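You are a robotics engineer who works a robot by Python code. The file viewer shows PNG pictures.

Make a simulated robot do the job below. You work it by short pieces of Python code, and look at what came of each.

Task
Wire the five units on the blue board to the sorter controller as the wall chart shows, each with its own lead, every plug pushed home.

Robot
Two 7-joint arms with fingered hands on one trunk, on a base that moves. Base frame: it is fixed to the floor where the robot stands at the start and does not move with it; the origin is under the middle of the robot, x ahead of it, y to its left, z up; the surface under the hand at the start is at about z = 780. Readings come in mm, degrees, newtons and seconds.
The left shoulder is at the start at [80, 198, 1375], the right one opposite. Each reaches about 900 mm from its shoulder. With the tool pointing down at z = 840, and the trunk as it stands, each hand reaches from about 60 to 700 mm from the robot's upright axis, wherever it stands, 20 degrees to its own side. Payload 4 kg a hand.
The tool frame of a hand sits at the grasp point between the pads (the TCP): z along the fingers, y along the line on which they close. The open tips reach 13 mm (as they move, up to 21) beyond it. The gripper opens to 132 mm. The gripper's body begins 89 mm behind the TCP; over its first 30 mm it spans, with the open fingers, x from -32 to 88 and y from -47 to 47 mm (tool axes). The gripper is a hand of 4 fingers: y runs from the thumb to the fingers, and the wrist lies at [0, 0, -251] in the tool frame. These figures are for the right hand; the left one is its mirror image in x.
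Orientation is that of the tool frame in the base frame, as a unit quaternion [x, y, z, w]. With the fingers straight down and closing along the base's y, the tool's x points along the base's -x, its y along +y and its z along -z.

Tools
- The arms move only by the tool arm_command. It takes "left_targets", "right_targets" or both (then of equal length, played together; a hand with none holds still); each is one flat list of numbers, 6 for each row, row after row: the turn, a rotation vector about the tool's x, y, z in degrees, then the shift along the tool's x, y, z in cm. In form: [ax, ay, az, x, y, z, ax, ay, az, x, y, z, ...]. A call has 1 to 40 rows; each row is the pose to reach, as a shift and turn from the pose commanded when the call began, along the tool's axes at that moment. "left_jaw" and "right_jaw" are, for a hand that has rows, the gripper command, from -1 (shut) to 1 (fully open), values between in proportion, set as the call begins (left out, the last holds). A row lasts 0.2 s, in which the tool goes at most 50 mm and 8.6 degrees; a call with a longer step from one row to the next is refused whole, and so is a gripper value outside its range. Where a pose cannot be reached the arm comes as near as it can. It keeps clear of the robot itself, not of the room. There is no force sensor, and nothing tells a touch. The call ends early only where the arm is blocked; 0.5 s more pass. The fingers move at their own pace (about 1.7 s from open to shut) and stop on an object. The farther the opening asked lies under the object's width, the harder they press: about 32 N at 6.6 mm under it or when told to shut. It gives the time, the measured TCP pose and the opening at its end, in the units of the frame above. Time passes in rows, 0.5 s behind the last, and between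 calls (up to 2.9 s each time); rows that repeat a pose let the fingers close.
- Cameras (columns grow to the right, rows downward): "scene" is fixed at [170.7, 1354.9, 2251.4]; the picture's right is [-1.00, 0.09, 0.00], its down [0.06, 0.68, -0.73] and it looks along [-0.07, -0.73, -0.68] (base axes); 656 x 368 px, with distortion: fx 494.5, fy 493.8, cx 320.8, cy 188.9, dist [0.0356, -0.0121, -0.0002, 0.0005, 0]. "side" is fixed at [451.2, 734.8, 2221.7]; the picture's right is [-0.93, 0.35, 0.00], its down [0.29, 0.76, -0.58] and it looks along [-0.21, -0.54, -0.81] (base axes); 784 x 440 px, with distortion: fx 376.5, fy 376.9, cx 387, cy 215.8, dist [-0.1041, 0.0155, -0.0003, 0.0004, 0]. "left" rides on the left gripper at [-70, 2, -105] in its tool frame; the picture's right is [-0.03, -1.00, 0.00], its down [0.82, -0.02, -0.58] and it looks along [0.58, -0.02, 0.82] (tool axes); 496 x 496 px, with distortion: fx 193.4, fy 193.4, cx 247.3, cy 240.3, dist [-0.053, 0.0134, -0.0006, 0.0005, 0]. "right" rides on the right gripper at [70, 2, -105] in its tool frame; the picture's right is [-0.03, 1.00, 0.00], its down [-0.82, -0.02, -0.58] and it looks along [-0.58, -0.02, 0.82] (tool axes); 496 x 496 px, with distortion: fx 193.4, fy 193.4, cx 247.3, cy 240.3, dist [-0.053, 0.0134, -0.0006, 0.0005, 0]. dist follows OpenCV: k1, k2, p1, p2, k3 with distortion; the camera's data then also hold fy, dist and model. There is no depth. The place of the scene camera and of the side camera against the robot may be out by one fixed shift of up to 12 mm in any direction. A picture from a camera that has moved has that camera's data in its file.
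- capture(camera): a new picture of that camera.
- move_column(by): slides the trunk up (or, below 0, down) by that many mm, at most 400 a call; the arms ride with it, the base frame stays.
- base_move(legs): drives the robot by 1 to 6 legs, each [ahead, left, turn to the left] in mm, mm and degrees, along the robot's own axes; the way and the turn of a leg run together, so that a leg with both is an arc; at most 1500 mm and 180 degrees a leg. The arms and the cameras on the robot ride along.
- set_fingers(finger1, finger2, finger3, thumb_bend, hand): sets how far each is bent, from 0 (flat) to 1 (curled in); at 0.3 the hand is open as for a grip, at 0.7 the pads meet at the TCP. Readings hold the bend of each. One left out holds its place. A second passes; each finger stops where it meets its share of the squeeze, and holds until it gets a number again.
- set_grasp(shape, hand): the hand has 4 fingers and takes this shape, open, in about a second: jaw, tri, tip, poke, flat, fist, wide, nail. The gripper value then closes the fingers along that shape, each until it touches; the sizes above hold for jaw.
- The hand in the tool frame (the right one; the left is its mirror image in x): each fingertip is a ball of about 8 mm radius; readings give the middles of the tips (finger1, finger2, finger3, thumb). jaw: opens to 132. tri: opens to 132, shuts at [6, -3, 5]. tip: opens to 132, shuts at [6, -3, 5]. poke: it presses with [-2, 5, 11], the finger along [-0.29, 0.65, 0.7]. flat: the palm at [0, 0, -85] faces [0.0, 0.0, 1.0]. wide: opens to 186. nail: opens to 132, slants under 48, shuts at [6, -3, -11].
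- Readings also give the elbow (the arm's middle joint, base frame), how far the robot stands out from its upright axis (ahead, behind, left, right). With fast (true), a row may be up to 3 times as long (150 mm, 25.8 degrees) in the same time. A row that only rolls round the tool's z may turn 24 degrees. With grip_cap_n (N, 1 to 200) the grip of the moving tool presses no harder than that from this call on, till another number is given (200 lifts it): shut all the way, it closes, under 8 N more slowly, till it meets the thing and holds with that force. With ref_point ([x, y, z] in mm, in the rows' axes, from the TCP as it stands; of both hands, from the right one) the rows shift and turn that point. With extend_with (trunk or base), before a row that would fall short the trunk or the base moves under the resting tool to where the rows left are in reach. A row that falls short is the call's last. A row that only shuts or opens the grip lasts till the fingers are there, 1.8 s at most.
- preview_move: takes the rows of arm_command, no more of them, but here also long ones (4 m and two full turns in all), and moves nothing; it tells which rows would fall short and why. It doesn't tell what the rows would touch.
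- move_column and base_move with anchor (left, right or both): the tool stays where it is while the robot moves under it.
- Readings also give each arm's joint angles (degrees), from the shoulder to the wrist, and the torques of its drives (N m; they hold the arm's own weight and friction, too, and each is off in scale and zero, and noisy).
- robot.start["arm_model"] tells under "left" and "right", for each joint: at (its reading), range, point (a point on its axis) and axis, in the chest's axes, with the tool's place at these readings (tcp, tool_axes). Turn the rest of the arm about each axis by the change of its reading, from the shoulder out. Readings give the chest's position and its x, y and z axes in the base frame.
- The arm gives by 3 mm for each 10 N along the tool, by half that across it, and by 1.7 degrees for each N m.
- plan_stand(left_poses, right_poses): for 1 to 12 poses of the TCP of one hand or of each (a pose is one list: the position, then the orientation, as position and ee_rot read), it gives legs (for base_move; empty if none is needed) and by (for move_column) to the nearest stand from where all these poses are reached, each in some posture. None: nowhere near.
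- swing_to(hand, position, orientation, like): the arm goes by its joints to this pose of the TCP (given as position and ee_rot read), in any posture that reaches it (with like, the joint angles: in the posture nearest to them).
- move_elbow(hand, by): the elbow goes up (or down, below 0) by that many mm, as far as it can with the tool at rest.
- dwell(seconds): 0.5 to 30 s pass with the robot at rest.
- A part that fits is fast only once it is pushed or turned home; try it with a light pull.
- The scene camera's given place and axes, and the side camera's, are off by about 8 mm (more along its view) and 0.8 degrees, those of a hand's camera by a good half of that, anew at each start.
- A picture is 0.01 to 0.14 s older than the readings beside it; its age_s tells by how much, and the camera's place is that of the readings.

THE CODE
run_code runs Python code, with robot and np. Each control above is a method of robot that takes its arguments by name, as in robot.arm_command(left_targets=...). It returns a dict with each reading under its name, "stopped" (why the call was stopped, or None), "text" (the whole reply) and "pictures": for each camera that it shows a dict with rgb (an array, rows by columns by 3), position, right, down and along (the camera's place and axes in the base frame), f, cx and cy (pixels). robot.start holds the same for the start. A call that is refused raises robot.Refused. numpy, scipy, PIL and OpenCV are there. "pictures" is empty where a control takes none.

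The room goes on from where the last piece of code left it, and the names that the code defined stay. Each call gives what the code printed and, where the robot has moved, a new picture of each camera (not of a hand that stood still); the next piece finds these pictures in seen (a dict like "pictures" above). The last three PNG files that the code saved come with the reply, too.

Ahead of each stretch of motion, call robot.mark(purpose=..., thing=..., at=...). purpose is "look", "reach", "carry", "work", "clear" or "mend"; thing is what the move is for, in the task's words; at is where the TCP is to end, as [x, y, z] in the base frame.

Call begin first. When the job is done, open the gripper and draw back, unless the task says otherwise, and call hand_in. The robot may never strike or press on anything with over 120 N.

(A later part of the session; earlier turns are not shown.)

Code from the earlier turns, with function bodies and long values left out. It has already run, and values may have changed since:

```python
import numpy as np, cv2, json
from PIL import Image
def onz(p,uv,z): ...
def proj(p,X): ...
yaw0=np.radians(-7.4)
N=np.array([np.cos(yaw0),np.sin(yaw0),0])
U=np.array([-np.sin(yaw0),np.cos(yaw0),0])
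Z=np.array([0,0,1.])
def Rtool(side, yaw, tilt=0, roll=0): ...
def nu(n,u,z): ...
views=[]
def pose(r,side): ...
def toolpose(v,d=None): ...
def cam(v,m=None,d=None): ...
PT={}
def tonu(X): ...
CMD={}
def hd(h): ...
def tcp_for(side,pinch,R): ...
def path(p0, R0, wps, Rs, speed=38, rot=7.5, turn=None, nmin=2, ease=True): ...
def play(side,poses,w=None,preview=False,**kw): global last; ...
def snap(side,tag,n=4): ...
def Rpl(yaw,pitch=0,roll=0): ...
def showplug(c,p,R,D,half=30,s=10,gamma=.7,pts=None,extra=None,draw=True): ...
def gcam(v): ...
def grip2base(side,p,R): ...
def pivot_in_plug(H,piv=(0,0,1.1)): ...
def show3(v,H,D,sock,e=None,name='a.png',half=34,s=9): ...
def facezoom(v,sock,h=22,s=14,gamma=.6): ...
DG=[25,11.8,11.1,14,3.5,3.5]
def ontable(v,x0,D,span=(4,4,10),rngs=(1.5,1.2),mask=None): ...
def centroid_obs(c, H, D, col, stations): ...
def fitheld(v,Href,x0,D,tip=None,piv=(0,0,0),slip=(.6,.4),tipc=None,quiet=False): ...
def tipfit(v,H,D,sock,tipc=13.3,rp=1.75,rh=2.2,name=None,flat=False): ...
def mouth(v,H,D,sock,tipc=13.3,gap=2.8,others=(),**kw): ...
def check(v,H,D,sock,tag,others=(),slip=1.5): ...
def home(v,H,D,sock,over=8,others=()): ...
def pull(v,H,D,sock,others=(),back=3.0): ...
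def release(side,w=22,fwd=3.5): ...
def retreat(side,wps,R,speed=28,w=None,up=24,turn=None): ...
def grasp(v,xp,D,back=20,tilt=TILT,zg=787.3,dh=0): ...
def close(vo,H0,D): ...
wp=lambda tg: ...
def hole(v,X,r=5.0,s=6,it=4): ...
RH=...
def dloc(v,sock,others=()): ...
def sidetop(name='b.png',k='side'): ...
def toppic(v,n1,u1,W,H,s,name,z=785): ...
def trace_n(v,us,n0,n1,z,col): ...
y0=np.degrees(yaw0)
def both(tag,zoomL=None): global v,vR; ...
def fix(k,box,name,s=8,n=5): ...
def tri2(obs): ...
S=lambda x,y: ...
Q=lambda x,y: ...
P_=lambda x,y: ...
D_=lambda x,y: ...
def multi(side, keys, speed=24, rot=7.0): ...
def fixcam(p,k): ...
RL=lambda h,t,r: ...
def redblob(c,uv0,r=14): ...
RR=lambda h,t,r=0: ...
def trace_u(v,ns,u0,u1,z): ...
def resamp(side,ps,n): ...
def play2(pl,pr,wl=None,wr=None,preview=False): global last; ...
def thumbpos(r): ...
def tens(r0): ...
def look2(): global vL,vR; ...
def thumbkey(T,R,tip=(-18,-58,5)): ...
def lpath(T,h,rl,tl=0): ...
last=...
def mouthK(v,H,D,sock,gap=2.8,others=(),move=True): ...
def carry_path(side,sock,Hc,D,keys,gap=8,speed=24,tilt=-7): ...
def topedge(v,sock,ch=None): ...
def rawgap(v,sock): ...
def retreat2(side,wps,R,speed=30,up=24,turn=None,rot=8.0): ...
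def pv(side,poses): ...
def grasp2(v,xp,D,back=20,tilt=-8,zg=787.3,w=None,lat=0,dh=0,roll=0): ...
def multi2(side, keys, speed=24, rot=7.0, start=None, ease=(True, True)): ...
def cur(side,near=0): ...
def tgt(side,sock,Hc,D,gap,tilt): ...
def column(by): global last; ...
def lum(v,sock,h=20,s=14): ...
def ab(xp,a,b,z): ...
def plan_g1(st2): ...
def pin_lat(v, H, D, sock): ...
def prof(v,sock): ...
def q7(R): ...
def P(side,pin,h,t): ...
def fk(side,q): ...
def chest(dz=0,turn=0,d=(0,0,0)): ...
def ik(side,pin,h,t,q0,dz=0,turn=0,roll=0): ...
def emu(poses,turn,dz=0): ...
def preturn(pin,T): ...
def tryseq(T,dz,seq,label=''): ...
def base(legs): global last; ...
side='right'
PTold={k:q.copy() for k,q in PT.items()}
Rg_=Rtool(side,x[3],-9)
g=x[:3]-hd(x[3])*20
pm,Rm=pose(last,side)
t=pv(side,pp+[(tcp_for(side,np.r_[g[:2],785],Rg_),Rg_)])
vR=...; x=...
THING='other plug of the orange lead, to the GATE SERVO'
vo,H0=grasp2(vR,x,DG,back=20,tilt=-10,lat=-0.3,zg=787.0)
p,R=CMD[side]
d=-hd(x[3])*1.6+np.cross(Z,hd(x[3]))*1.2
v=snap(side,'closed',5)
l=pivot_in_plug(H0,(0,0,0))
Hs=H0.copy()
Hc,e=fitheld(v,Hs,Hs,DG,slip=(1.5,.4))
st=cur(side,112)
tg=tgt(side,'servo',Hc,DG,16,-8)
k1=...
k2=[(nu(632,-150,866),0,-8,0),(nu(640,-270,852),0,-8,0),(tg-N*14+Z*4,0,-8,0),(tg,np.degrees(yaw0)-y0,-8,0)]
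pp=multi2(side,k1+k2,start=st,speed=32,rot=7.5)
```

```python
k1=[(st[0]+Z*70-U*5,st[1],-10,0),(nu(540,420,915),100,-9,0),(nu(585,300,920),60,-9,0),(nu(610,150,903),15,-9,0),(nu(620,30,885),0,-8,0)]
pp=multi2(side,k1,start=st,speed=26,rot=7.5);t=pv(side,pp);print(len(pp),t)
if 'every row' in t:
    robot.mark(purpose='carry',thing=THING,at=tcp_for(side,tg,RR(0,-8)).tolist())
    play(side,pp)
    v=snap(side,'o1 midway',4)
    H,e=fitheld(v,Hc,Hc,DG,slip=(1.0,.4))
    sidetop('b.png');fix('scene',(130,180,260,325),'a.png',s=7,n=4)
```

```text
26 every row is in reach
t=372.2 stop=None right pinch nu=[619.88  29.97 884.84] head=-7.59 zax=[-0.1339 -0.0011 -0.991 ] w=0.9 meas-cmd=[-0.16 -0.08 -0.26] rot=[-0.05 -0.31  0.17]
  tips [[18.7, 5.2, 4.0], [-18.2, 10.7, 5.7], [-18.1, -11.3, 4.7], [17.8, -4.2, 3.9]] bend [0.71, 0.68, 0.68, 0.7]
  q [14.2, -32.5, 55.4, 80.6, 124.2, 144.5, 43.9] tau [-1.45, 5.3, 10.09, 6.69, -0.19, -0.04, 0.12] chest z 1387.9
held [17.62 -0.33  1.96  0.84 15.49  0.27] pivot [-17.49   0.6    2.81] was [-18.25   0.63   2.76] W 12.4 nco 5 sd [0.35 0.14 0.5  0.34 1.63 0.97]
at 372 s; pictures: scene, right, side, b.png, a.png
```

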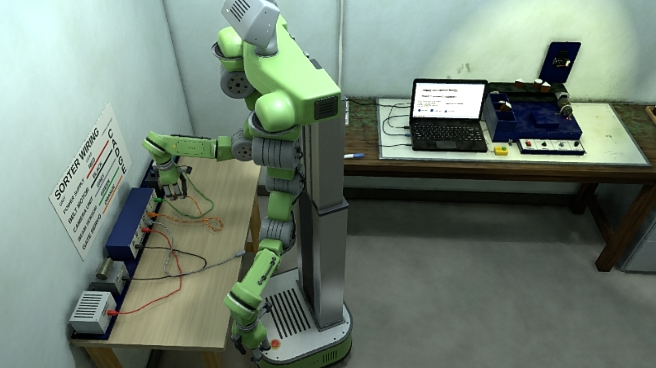

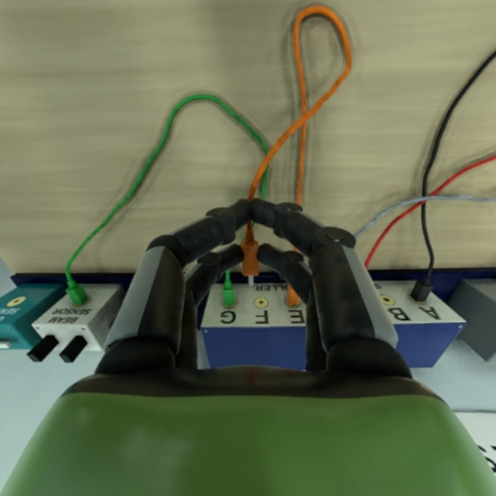

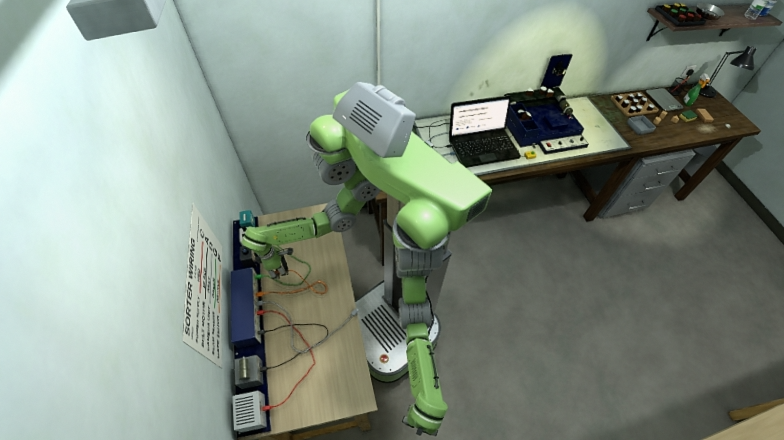

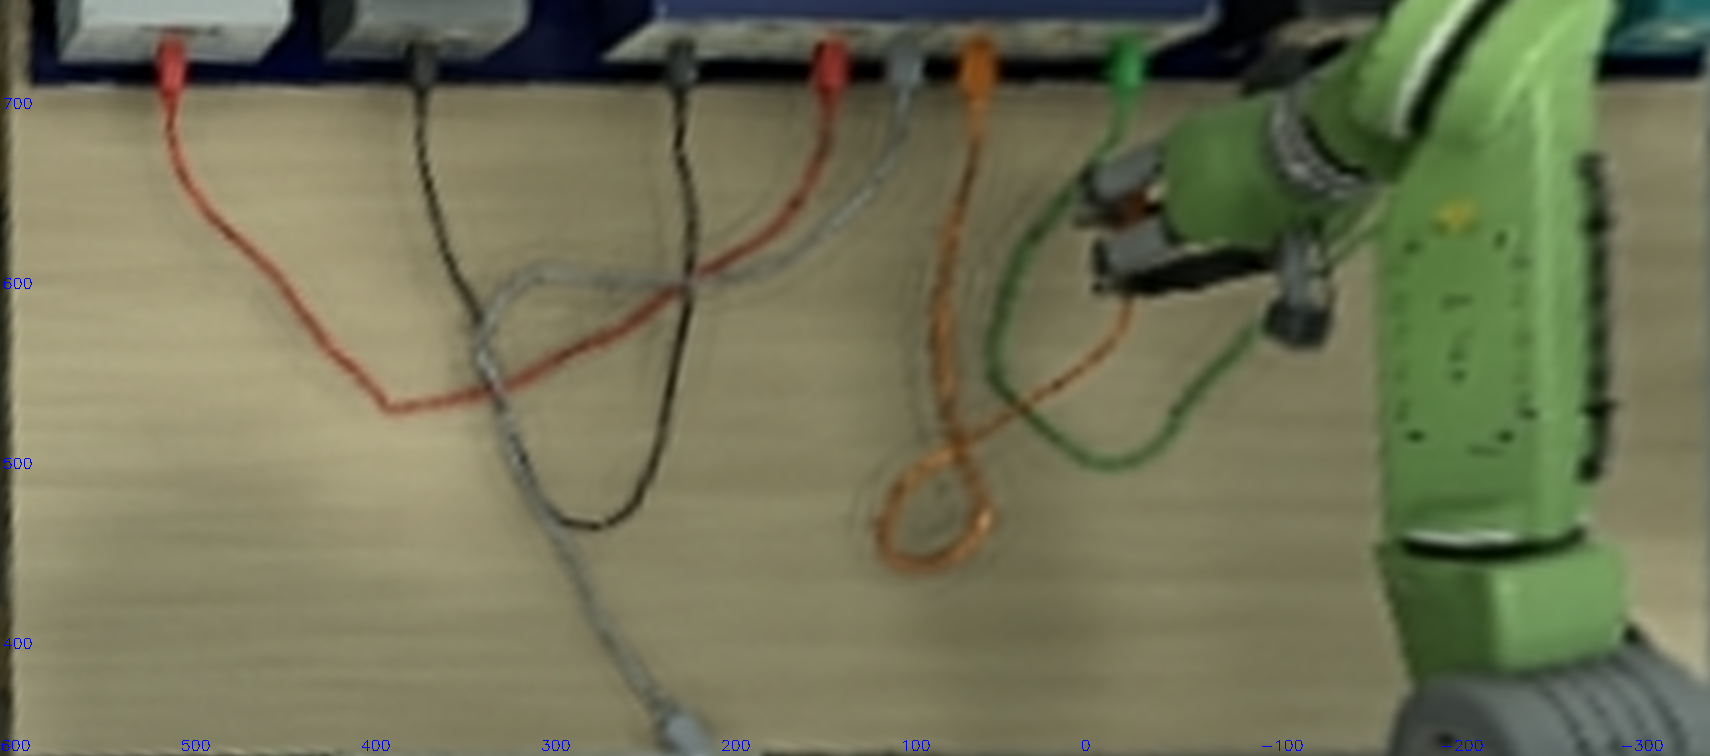

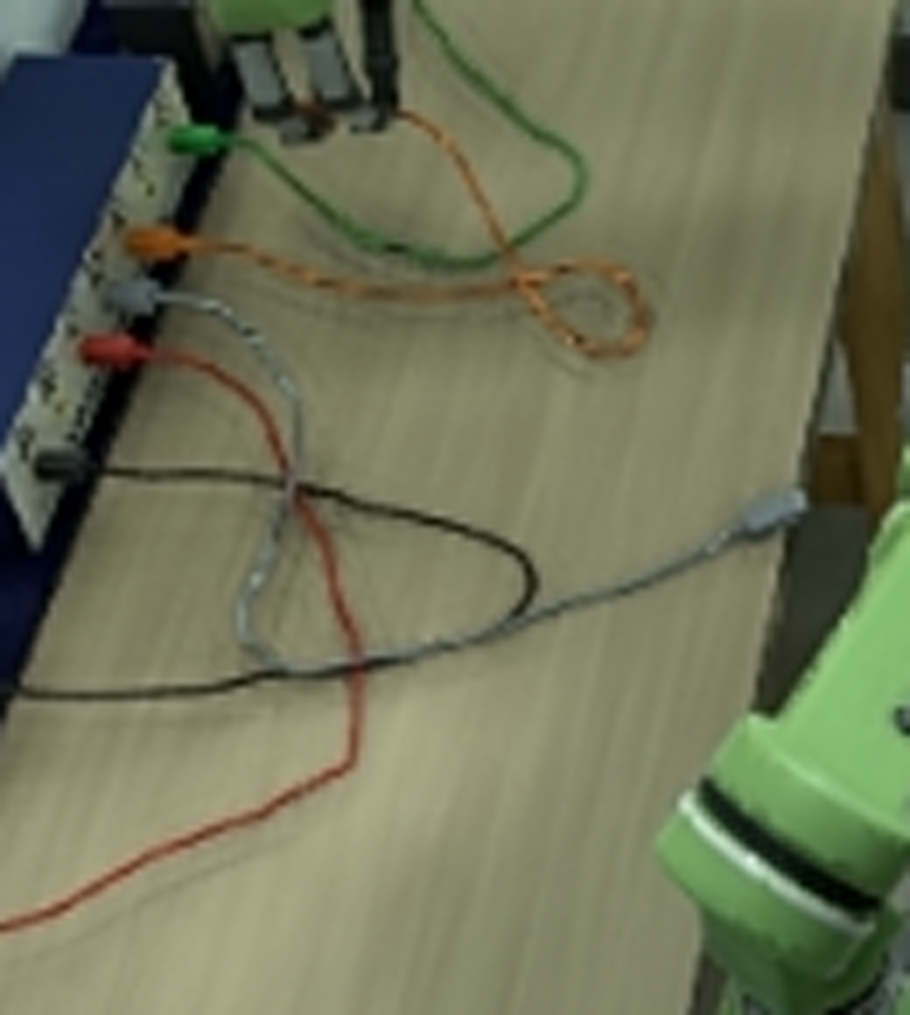

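```python
vmid=v
for k in ('F','B','servo'):
    uv=hole(v,PT[k],r=RH[k]);X=onz(cam(v),uv,PT[k][2]);print(k,'vs old',tonu(X-PTold[k]).round(2),(uv-proj(cam(v),PT[k])).round(2))
Image.fromarray(np.hstack([facezoom(v,k,h=20,s=10) for k in ('B','F','G','beam','servo')[:4]]+[facezoom(v,'servo',h=20,s=10)])).save('a.png')
Image.fromarray(np.hstack([showplug(gcam(v),H[:3],Rpl(*H[3:]),DG,34,10,pts=e),showplug(gcam(v),Hc[:3],Rpl(*Hc[3:]),DG,34,10),showplug(gcam(v),Hc[:3],Rpl(*Hc[3:]),DG,34,10,draw=False)])).save('b.png')
```

```text
F vs old [ 0.94 -0.39  0.  ] [-2.45  0.57]
B vs old [ 0.62 -0.05  0.  ] [-2.26  0.42]
servo vs old [ 1.57 -2.6   0.  ] [-2.96  0.84]
at 372 s; pictures: a.png
```

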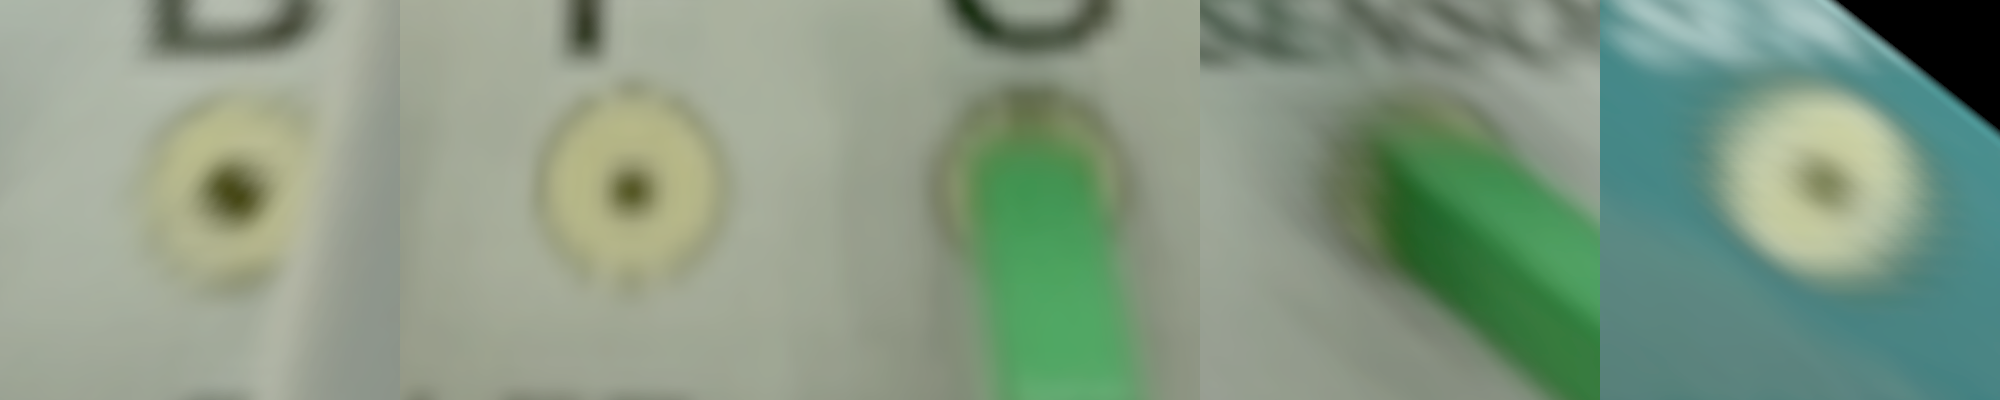

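```python
for k in PT: PT[k]=PTold[k]+N*0.6-U*0.2
st=cur(side,0);r0=last
pp=multi2(side,[(nu(622,-100,880),0,-8,0),(nu(625,-215,868),0,-8,0)],start=st,speed=24);t=pv(side,pp);print(len(pp),t)
if 'every row' in t:
    play(side,pp)
    v=snap(side,'o1 near',4)
    H,e=fitheld(v,Hc,Hc,DG,slip=(1.0,.4))
    sidetop('b.png');fix('scene',(130,140,260,270),'a.png',s=7,n=4)
    Image.fromarray(np.hstack([showplug(gcam(v),H[:3],Rpl(*H[3:]),DG,34,9,pts=e),showplug(gcam(v),H[:3],Rpl(*H[3:]),DG,34,9,draw=False)])).save('c.png')
```

```text
13 every row is in reach
t=375.6 stop=None right pinch nu=[ 625.57 -216.05  867.44] head=-7.47 zax=[-0.1339 -0.0013 -0.991 ] w=0.9 meas-cmd=[ 0.53 -1.13 -0.66] rot=[-0.04 -0.31  0.28]
  tips [[18.7, 5.2, 4.0], [-18.2, 10.7, 5.7], [-18.1, -11.3, 4.7], [17.8, -4.2, 3.9]] bend [0.71, 0.68, 0.68, 0.7]
  q [56.0, -22.4, 55.3, 66.5, 125.9, 134.4, 8.2] tau [-1.23, 7.43, 10.86, 7.19, -0.25, -0.2, 0.11] chest z 1387.7
held [18.1  -0.19  1.67  0.83 14.07  0.35] pivot [-17.96   0.47   2.78] was [-18.25   0.63   2.76] W 12.2 nco 5 sd [0.3  0.14 0.36 0.34 0.95 0.97]
at 381 s; pictures: scene, right, side, b.png, a.png, c.png
```

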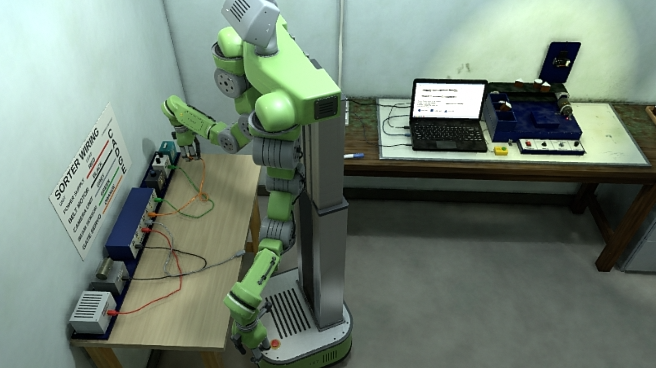

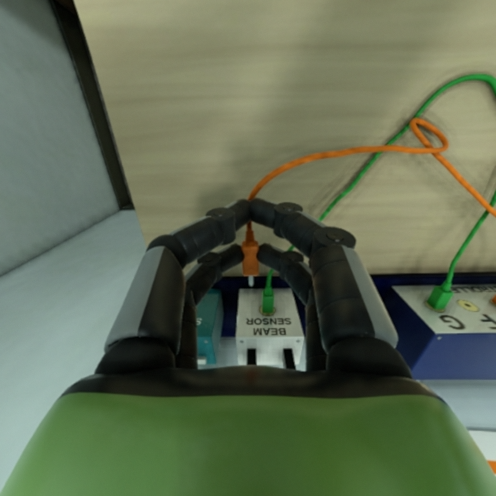

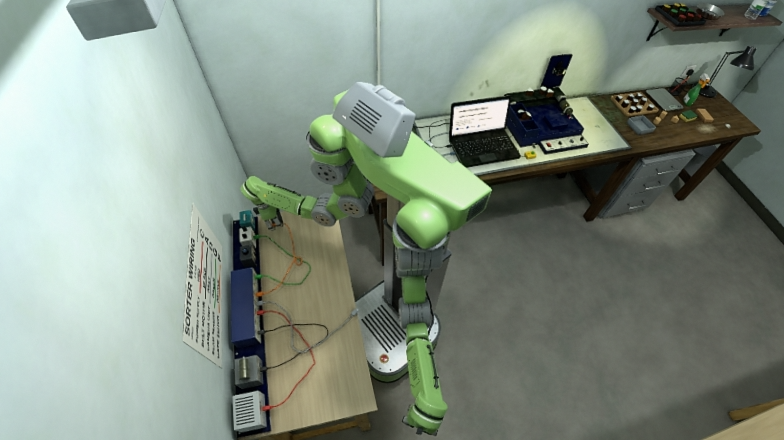

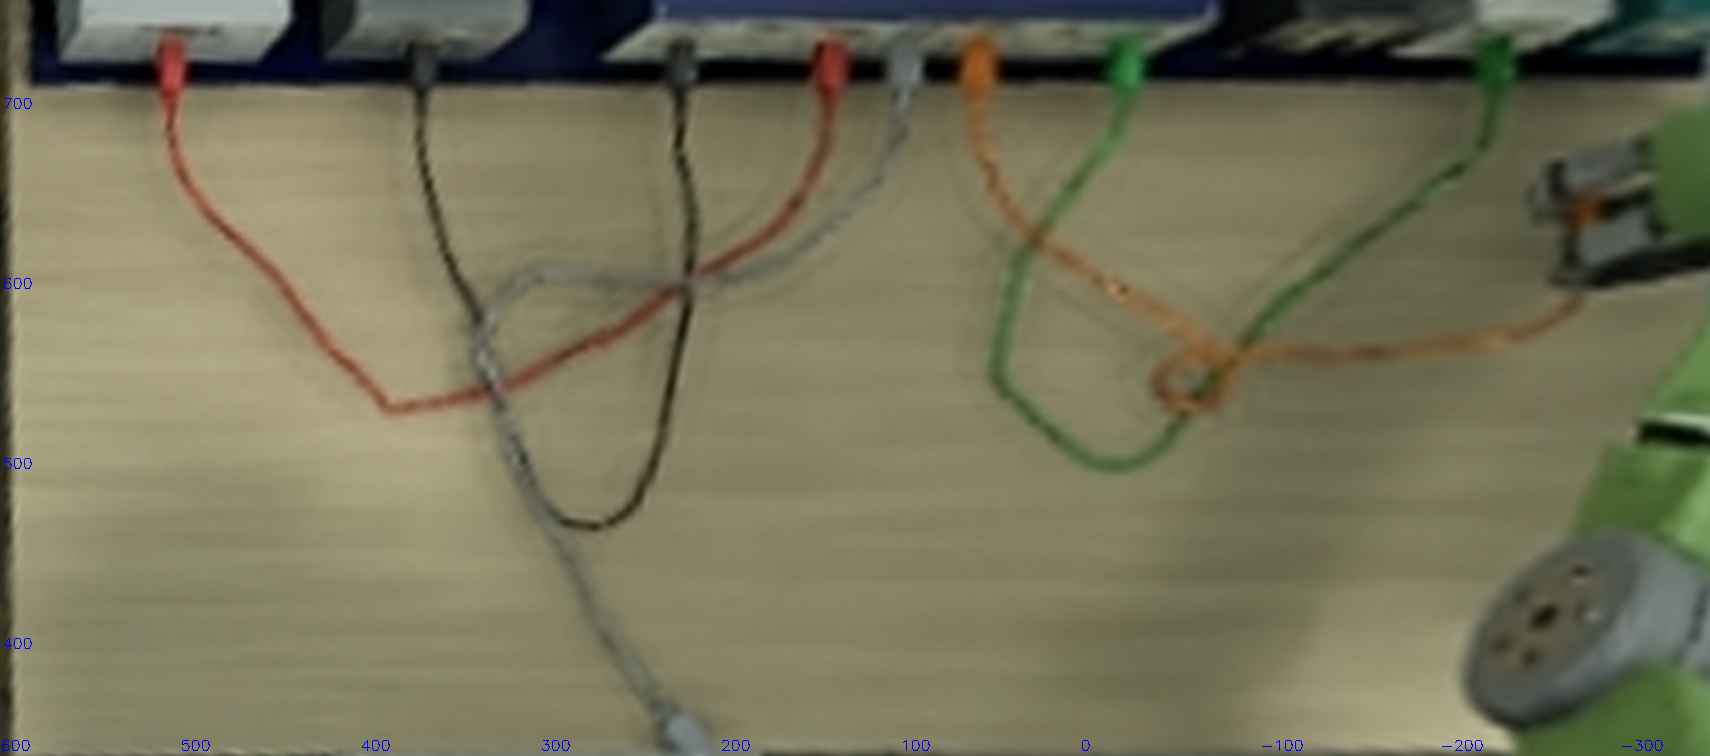

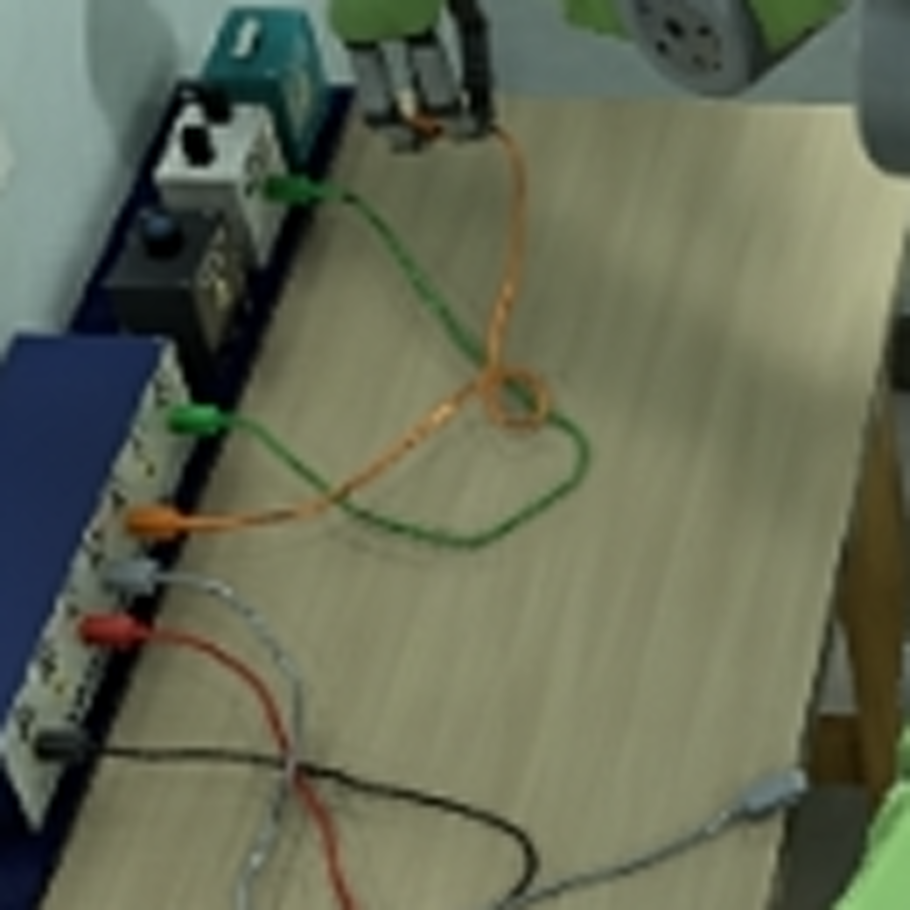

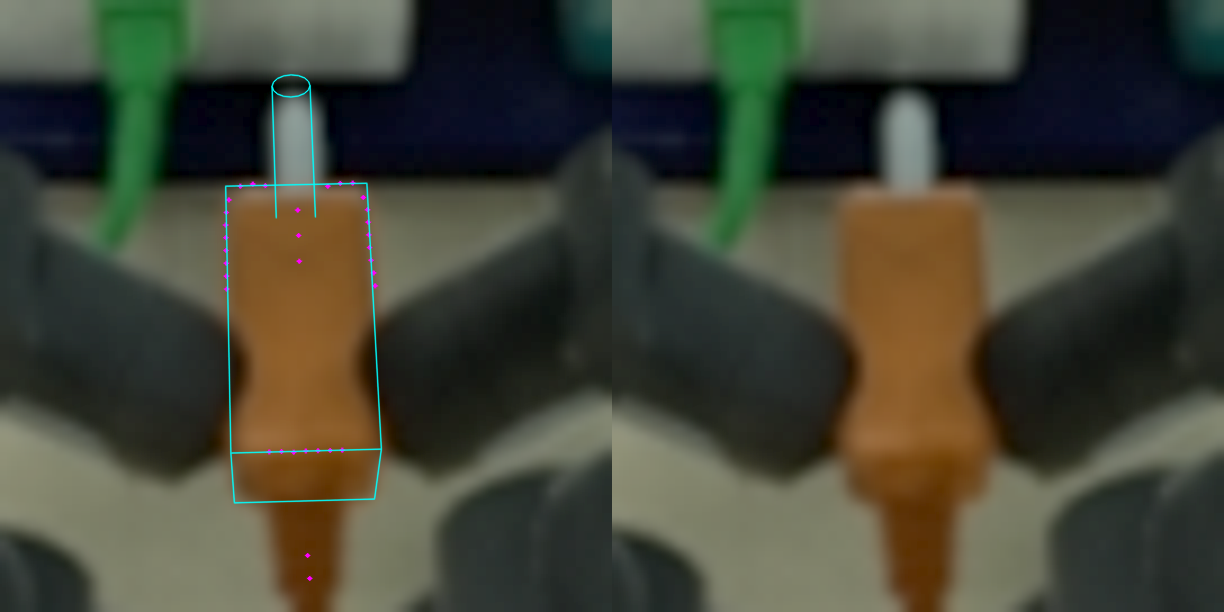

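```python
Hn=H.copy();Hm=(H+Hc)/2
st=cur(side,0);tg=tgt(side,'servo',Hm,DG,13,-9)
pp=multi2(side,[(nu(632,-280,850),0,-9,0),(tg-N*16+Z*3,0,-9,0),(tg,np.degrees(yaw0)-y0,-9,0)],start=st,speed=16);t=pv(side,pp);print(len(pp),t)
if 'every row' in t:
    play(side,pp)
    v=snap(side,'servo gap',6)
    uv=hole(v,PT['servo'],r=5);X=onz(cam(v),uv,829.0);print('servo by z',tonu(X).round(2),'PT',tonu(PT['servo']).round(2))
    H,e=fitheld(v,Hm,Hm,DG,slip=(1.0,.4))
    sidetop('b.png');fix('scene',(130,140,260,270),'c.png',s=7,n=4)
    show3(v,H,DG,'servo',e,half=40,s=8)
```

```text
9 every row is in reach
t=387.2 stop=None right pinch nu=[ 679.58 -292.36  828.42] head=-7.71 zax=[-0.1578 -0.0006 -0.9875] w=0.9 meas-cmd=[-0.84 -0.4  -1.89] rot=[-0.04  0.08 -0.01]
  tips [[18.7, 5.2, 4.0], [-18.2, 10.7, 5.7], [-18.1, -11.3, 4.7], [17.8, -4.2, 3.9]] bend [0.71, 0.69, 0.68, 0.7]
  q [60.4, 4.0, 37.9, 48.5, 133.5, 120.8, 13.1] tau [-0.53, 12.11, 11.9, 7.18, -0.23, -0.25, 0.04] chest z 1386.6
servo by z [ 725.57 -293.48  829.  ] PT [ 725.62 -291.95  829.01]
held [17.83 -0.53  1.67  0.41 14.32  0.4 ] pivot [-17.69   0.67   2.79] was [-18.09   0.55   2.77] W 13.1 nco 5 sd [0.33 0.14 0.41 0.33 1.28 0.96]
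at 387 s; pictures: scene, right, side, b.png, c.png, a.png
```

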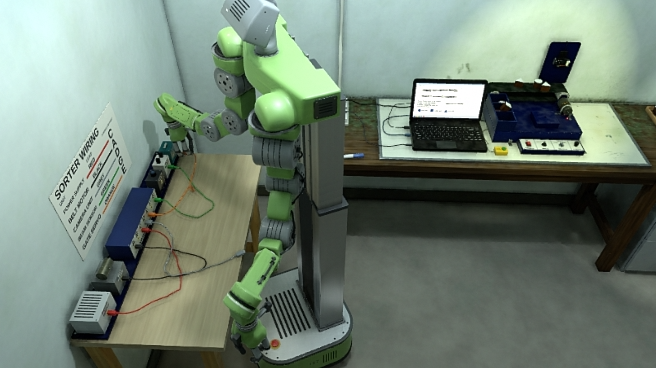

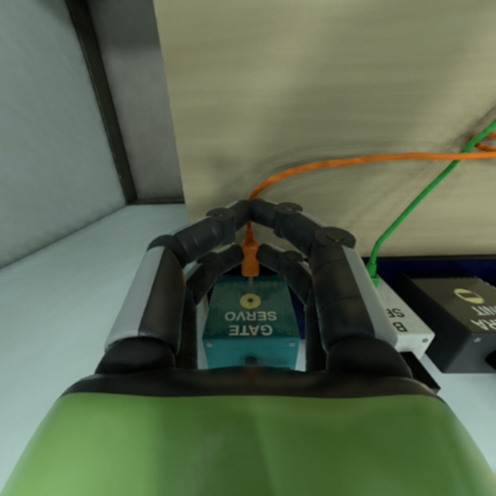

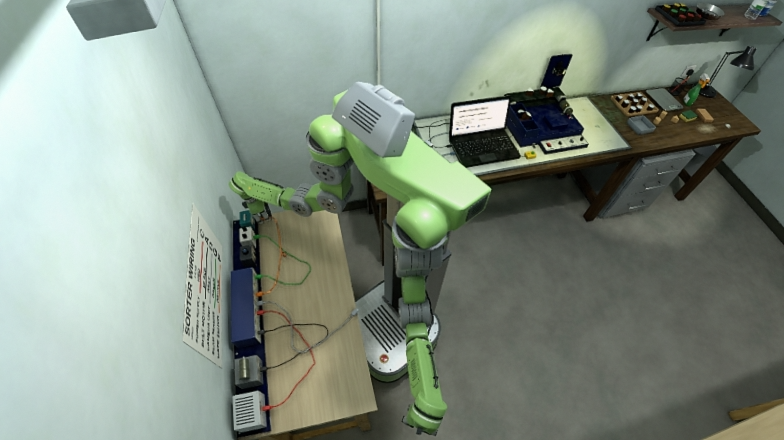

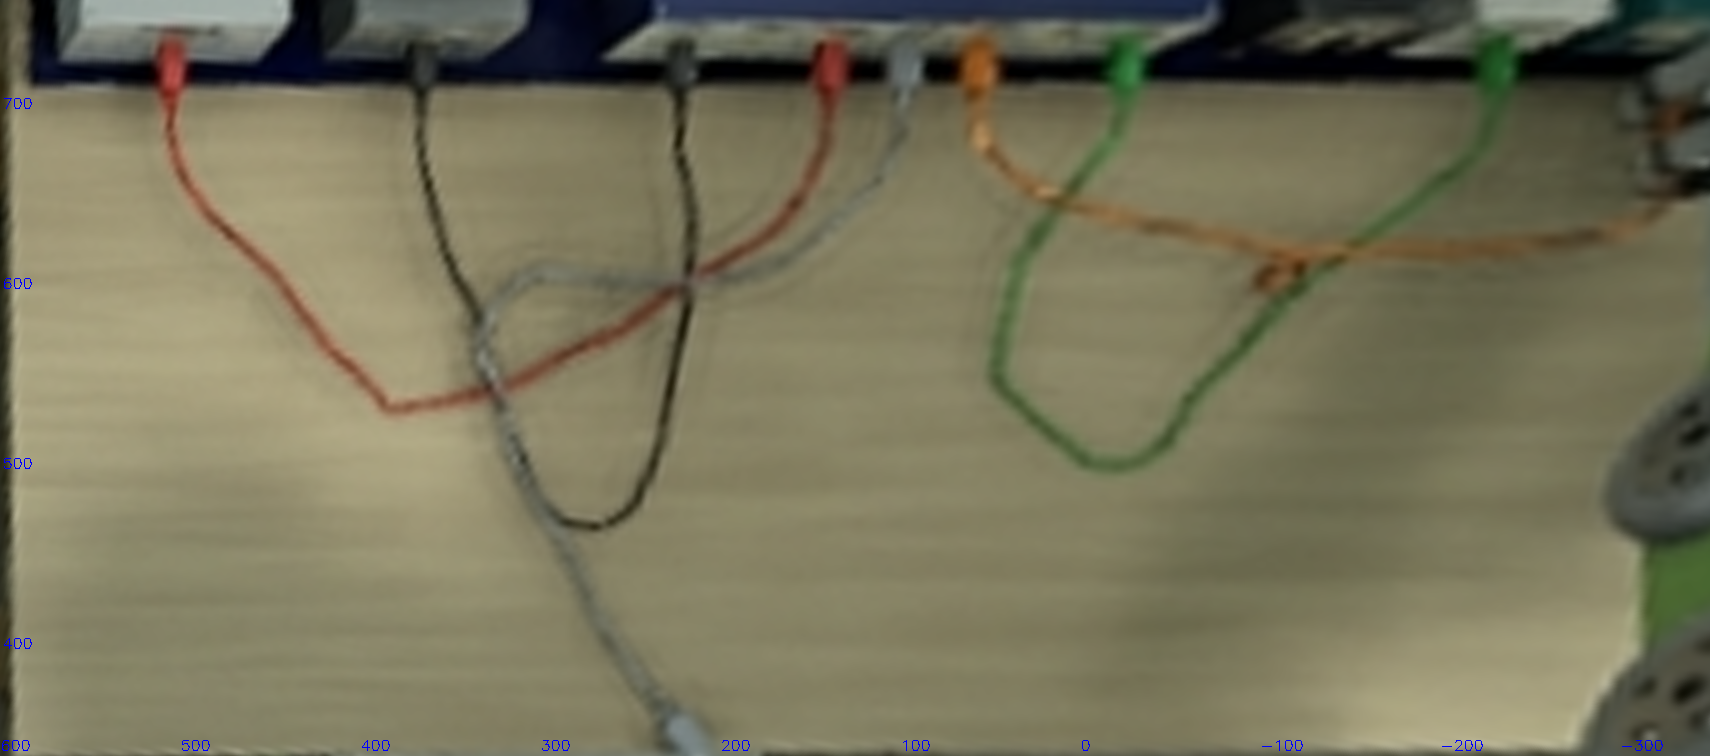

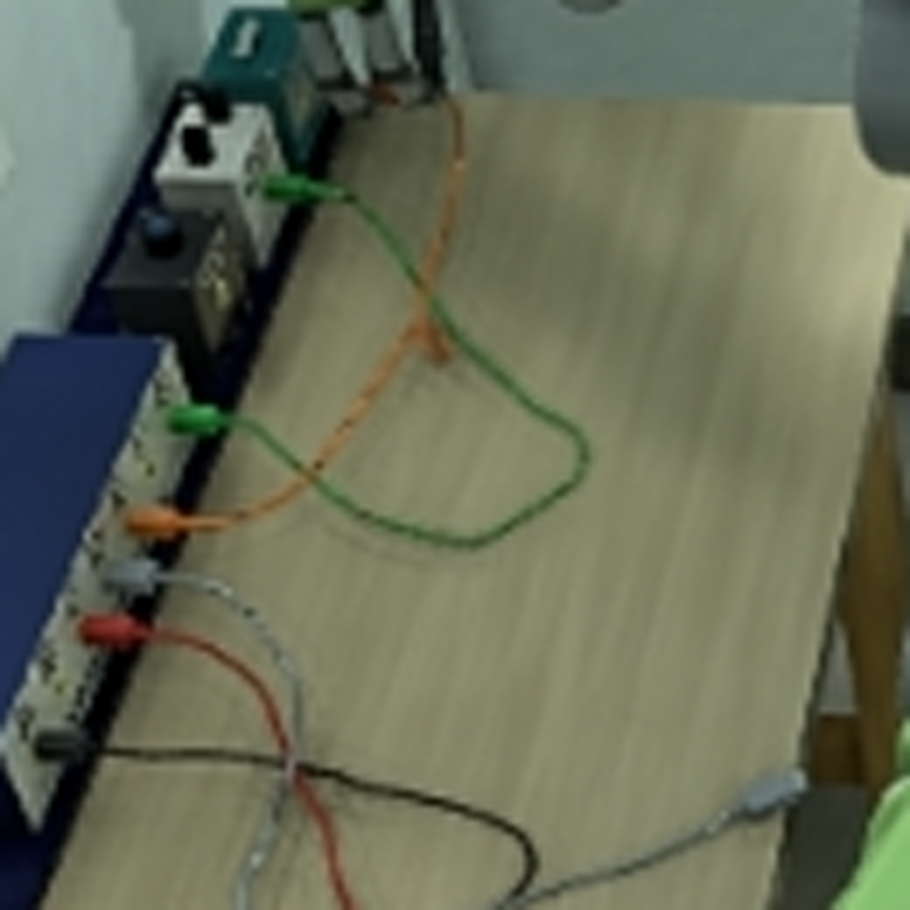

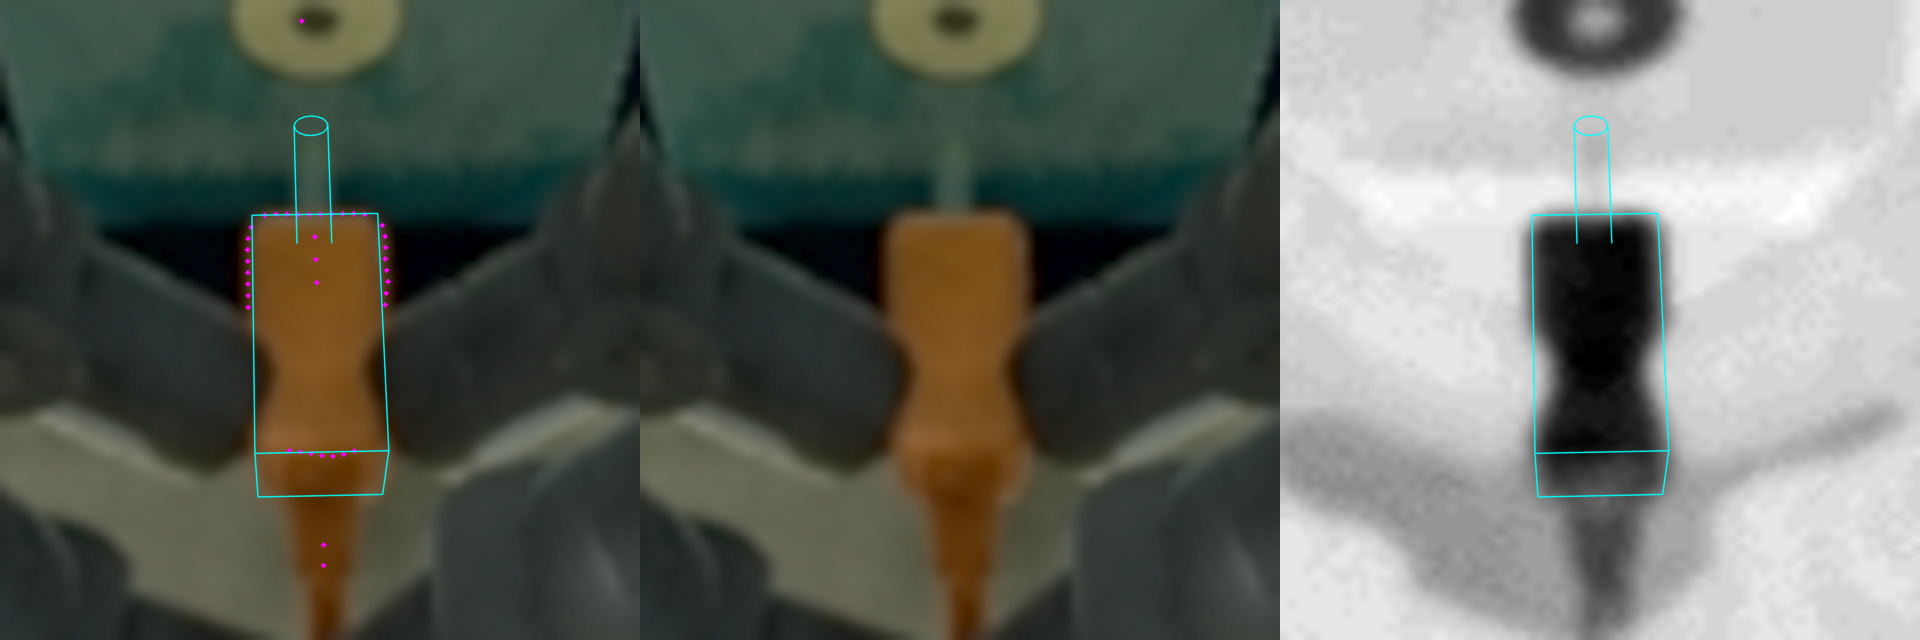

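```python
VV=list(views.values()) if isinstance(views,dict) else views
vc=[w for w in VV if w['tag']=='closed'][-1];vn=[w for w in VV if w['tag']=='o1 near'][-1]
ims=[]
for w in (vc,vmid,vn,v):
    im=cv2.resize(w['rgb'].astype(np.uint8)[222:296,234:268],None,fx=12,fy=12,interpolation=cv2.INTER_CUBIC)[::-1,::-1].copy();im=(255*(im/255.)**.65).astype(np.uint8)
    for y_ in range(0,74,10): cv2.line(im,(0,y_*12),(40,y_*12),(0,255,255),1)
    ims.append(im)
Image.fromarray(np.hstack(ims)).save('a.png')
for Hx in (Hc,H):
    c=gcam(v);R=Rpl(*Hx[3:]);print([ (296-proj(c,Hx[:3]+R@np.array(q))[1]-.5).round(1)*12 for q in [(14.2,0,1.2),(0,0,5.55),(-25,0,5.55),(-25,0,-5.55),(-36,0,2.5)]])
```

```text
[np.float64(112.80000000000001), np.float64(241.20000000000002), np.float64(577.2), np.float64(657.5999999999999), np.float64(763.2)]
[np.float64(92.4), np.float64(237.60000000000002), np.float64(594.0), np.float64(660.0), np.float64(782.4000000000001)]
at 387 s; pictures: a.png
```

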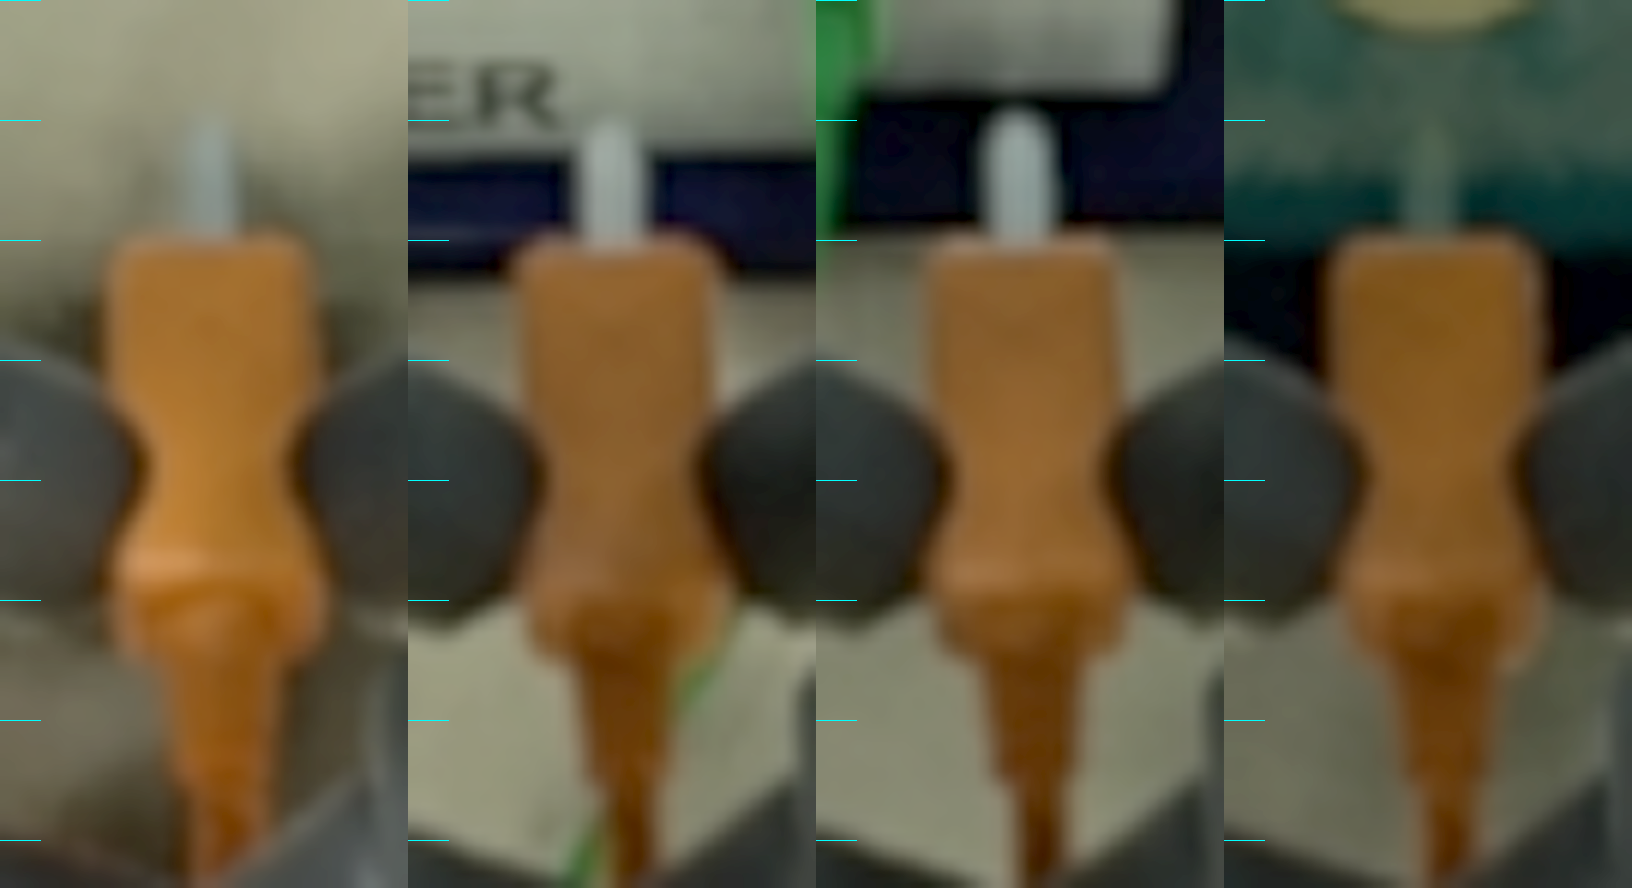

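```python
PT['servo']=X.copy();vgap=v
Hm=np.array([18.25,-0.45,0.45,0.45,11.3,0])
v,H1=mouth(v,Hm,DG,'servo',gap=2.2)
Image.fromarray(np.hstack([lum(v,'servo',18,10),lum(VV[43],'beam',18,10)])).save('b.png')
```

```text
t=387.9 stop=None right pinch nu=[ 691.7  -293.95  830.92] head=-7.71 zax=[-0.1578 -0.0006 -0.9875] w=0.9 meas-cmd=[-0.29 -0.8   0.01] rot=[ 0.02  0.01 -0.04]
  tips [[18.7, 5.2, 4.0], [-18.2, 10.7, 5.7], [-18.1, -11.3, 4.7], [17.8, -4.2, 3.9]] bend [0.71, 0.68, 0.68, 0.7]
  q [59.7, 6.5, 36.8, 47.0, 133.7, 120.7, 13.9] tau [-0.42, 12.78, 11.83, 7.05, -0.27, -0.07, 0.04] chest z 1386.6
loc [-0.18  0.05 -0.15] {'servo': [0.01, -0.05]}
disc r 9.97 n 36
tipfit px [-0.39 -1.61  0.07  0.1   0.82] sd [0.52 0.21] rms 0.91
held [18.53 -0.68 -0.15  0.06  8.89 -1.37] pivot [-18.29   0.63   3.03] was [-17.98   0.59   3.13] W 13.3 nco 5 sd [0.23 0.08 0.22 0.2  0.71 0.73]
tip-sock: rigid [-2.57 -0.15 -0.31] body [-2.67 -0.14  0.93] with tip [-2.37 -0.47 -1.5 ] seen-cmd [-0.38 -0.18 -0.37]
at 388 s; pictures: scene, right, side, c.png, a.png, b.png
```

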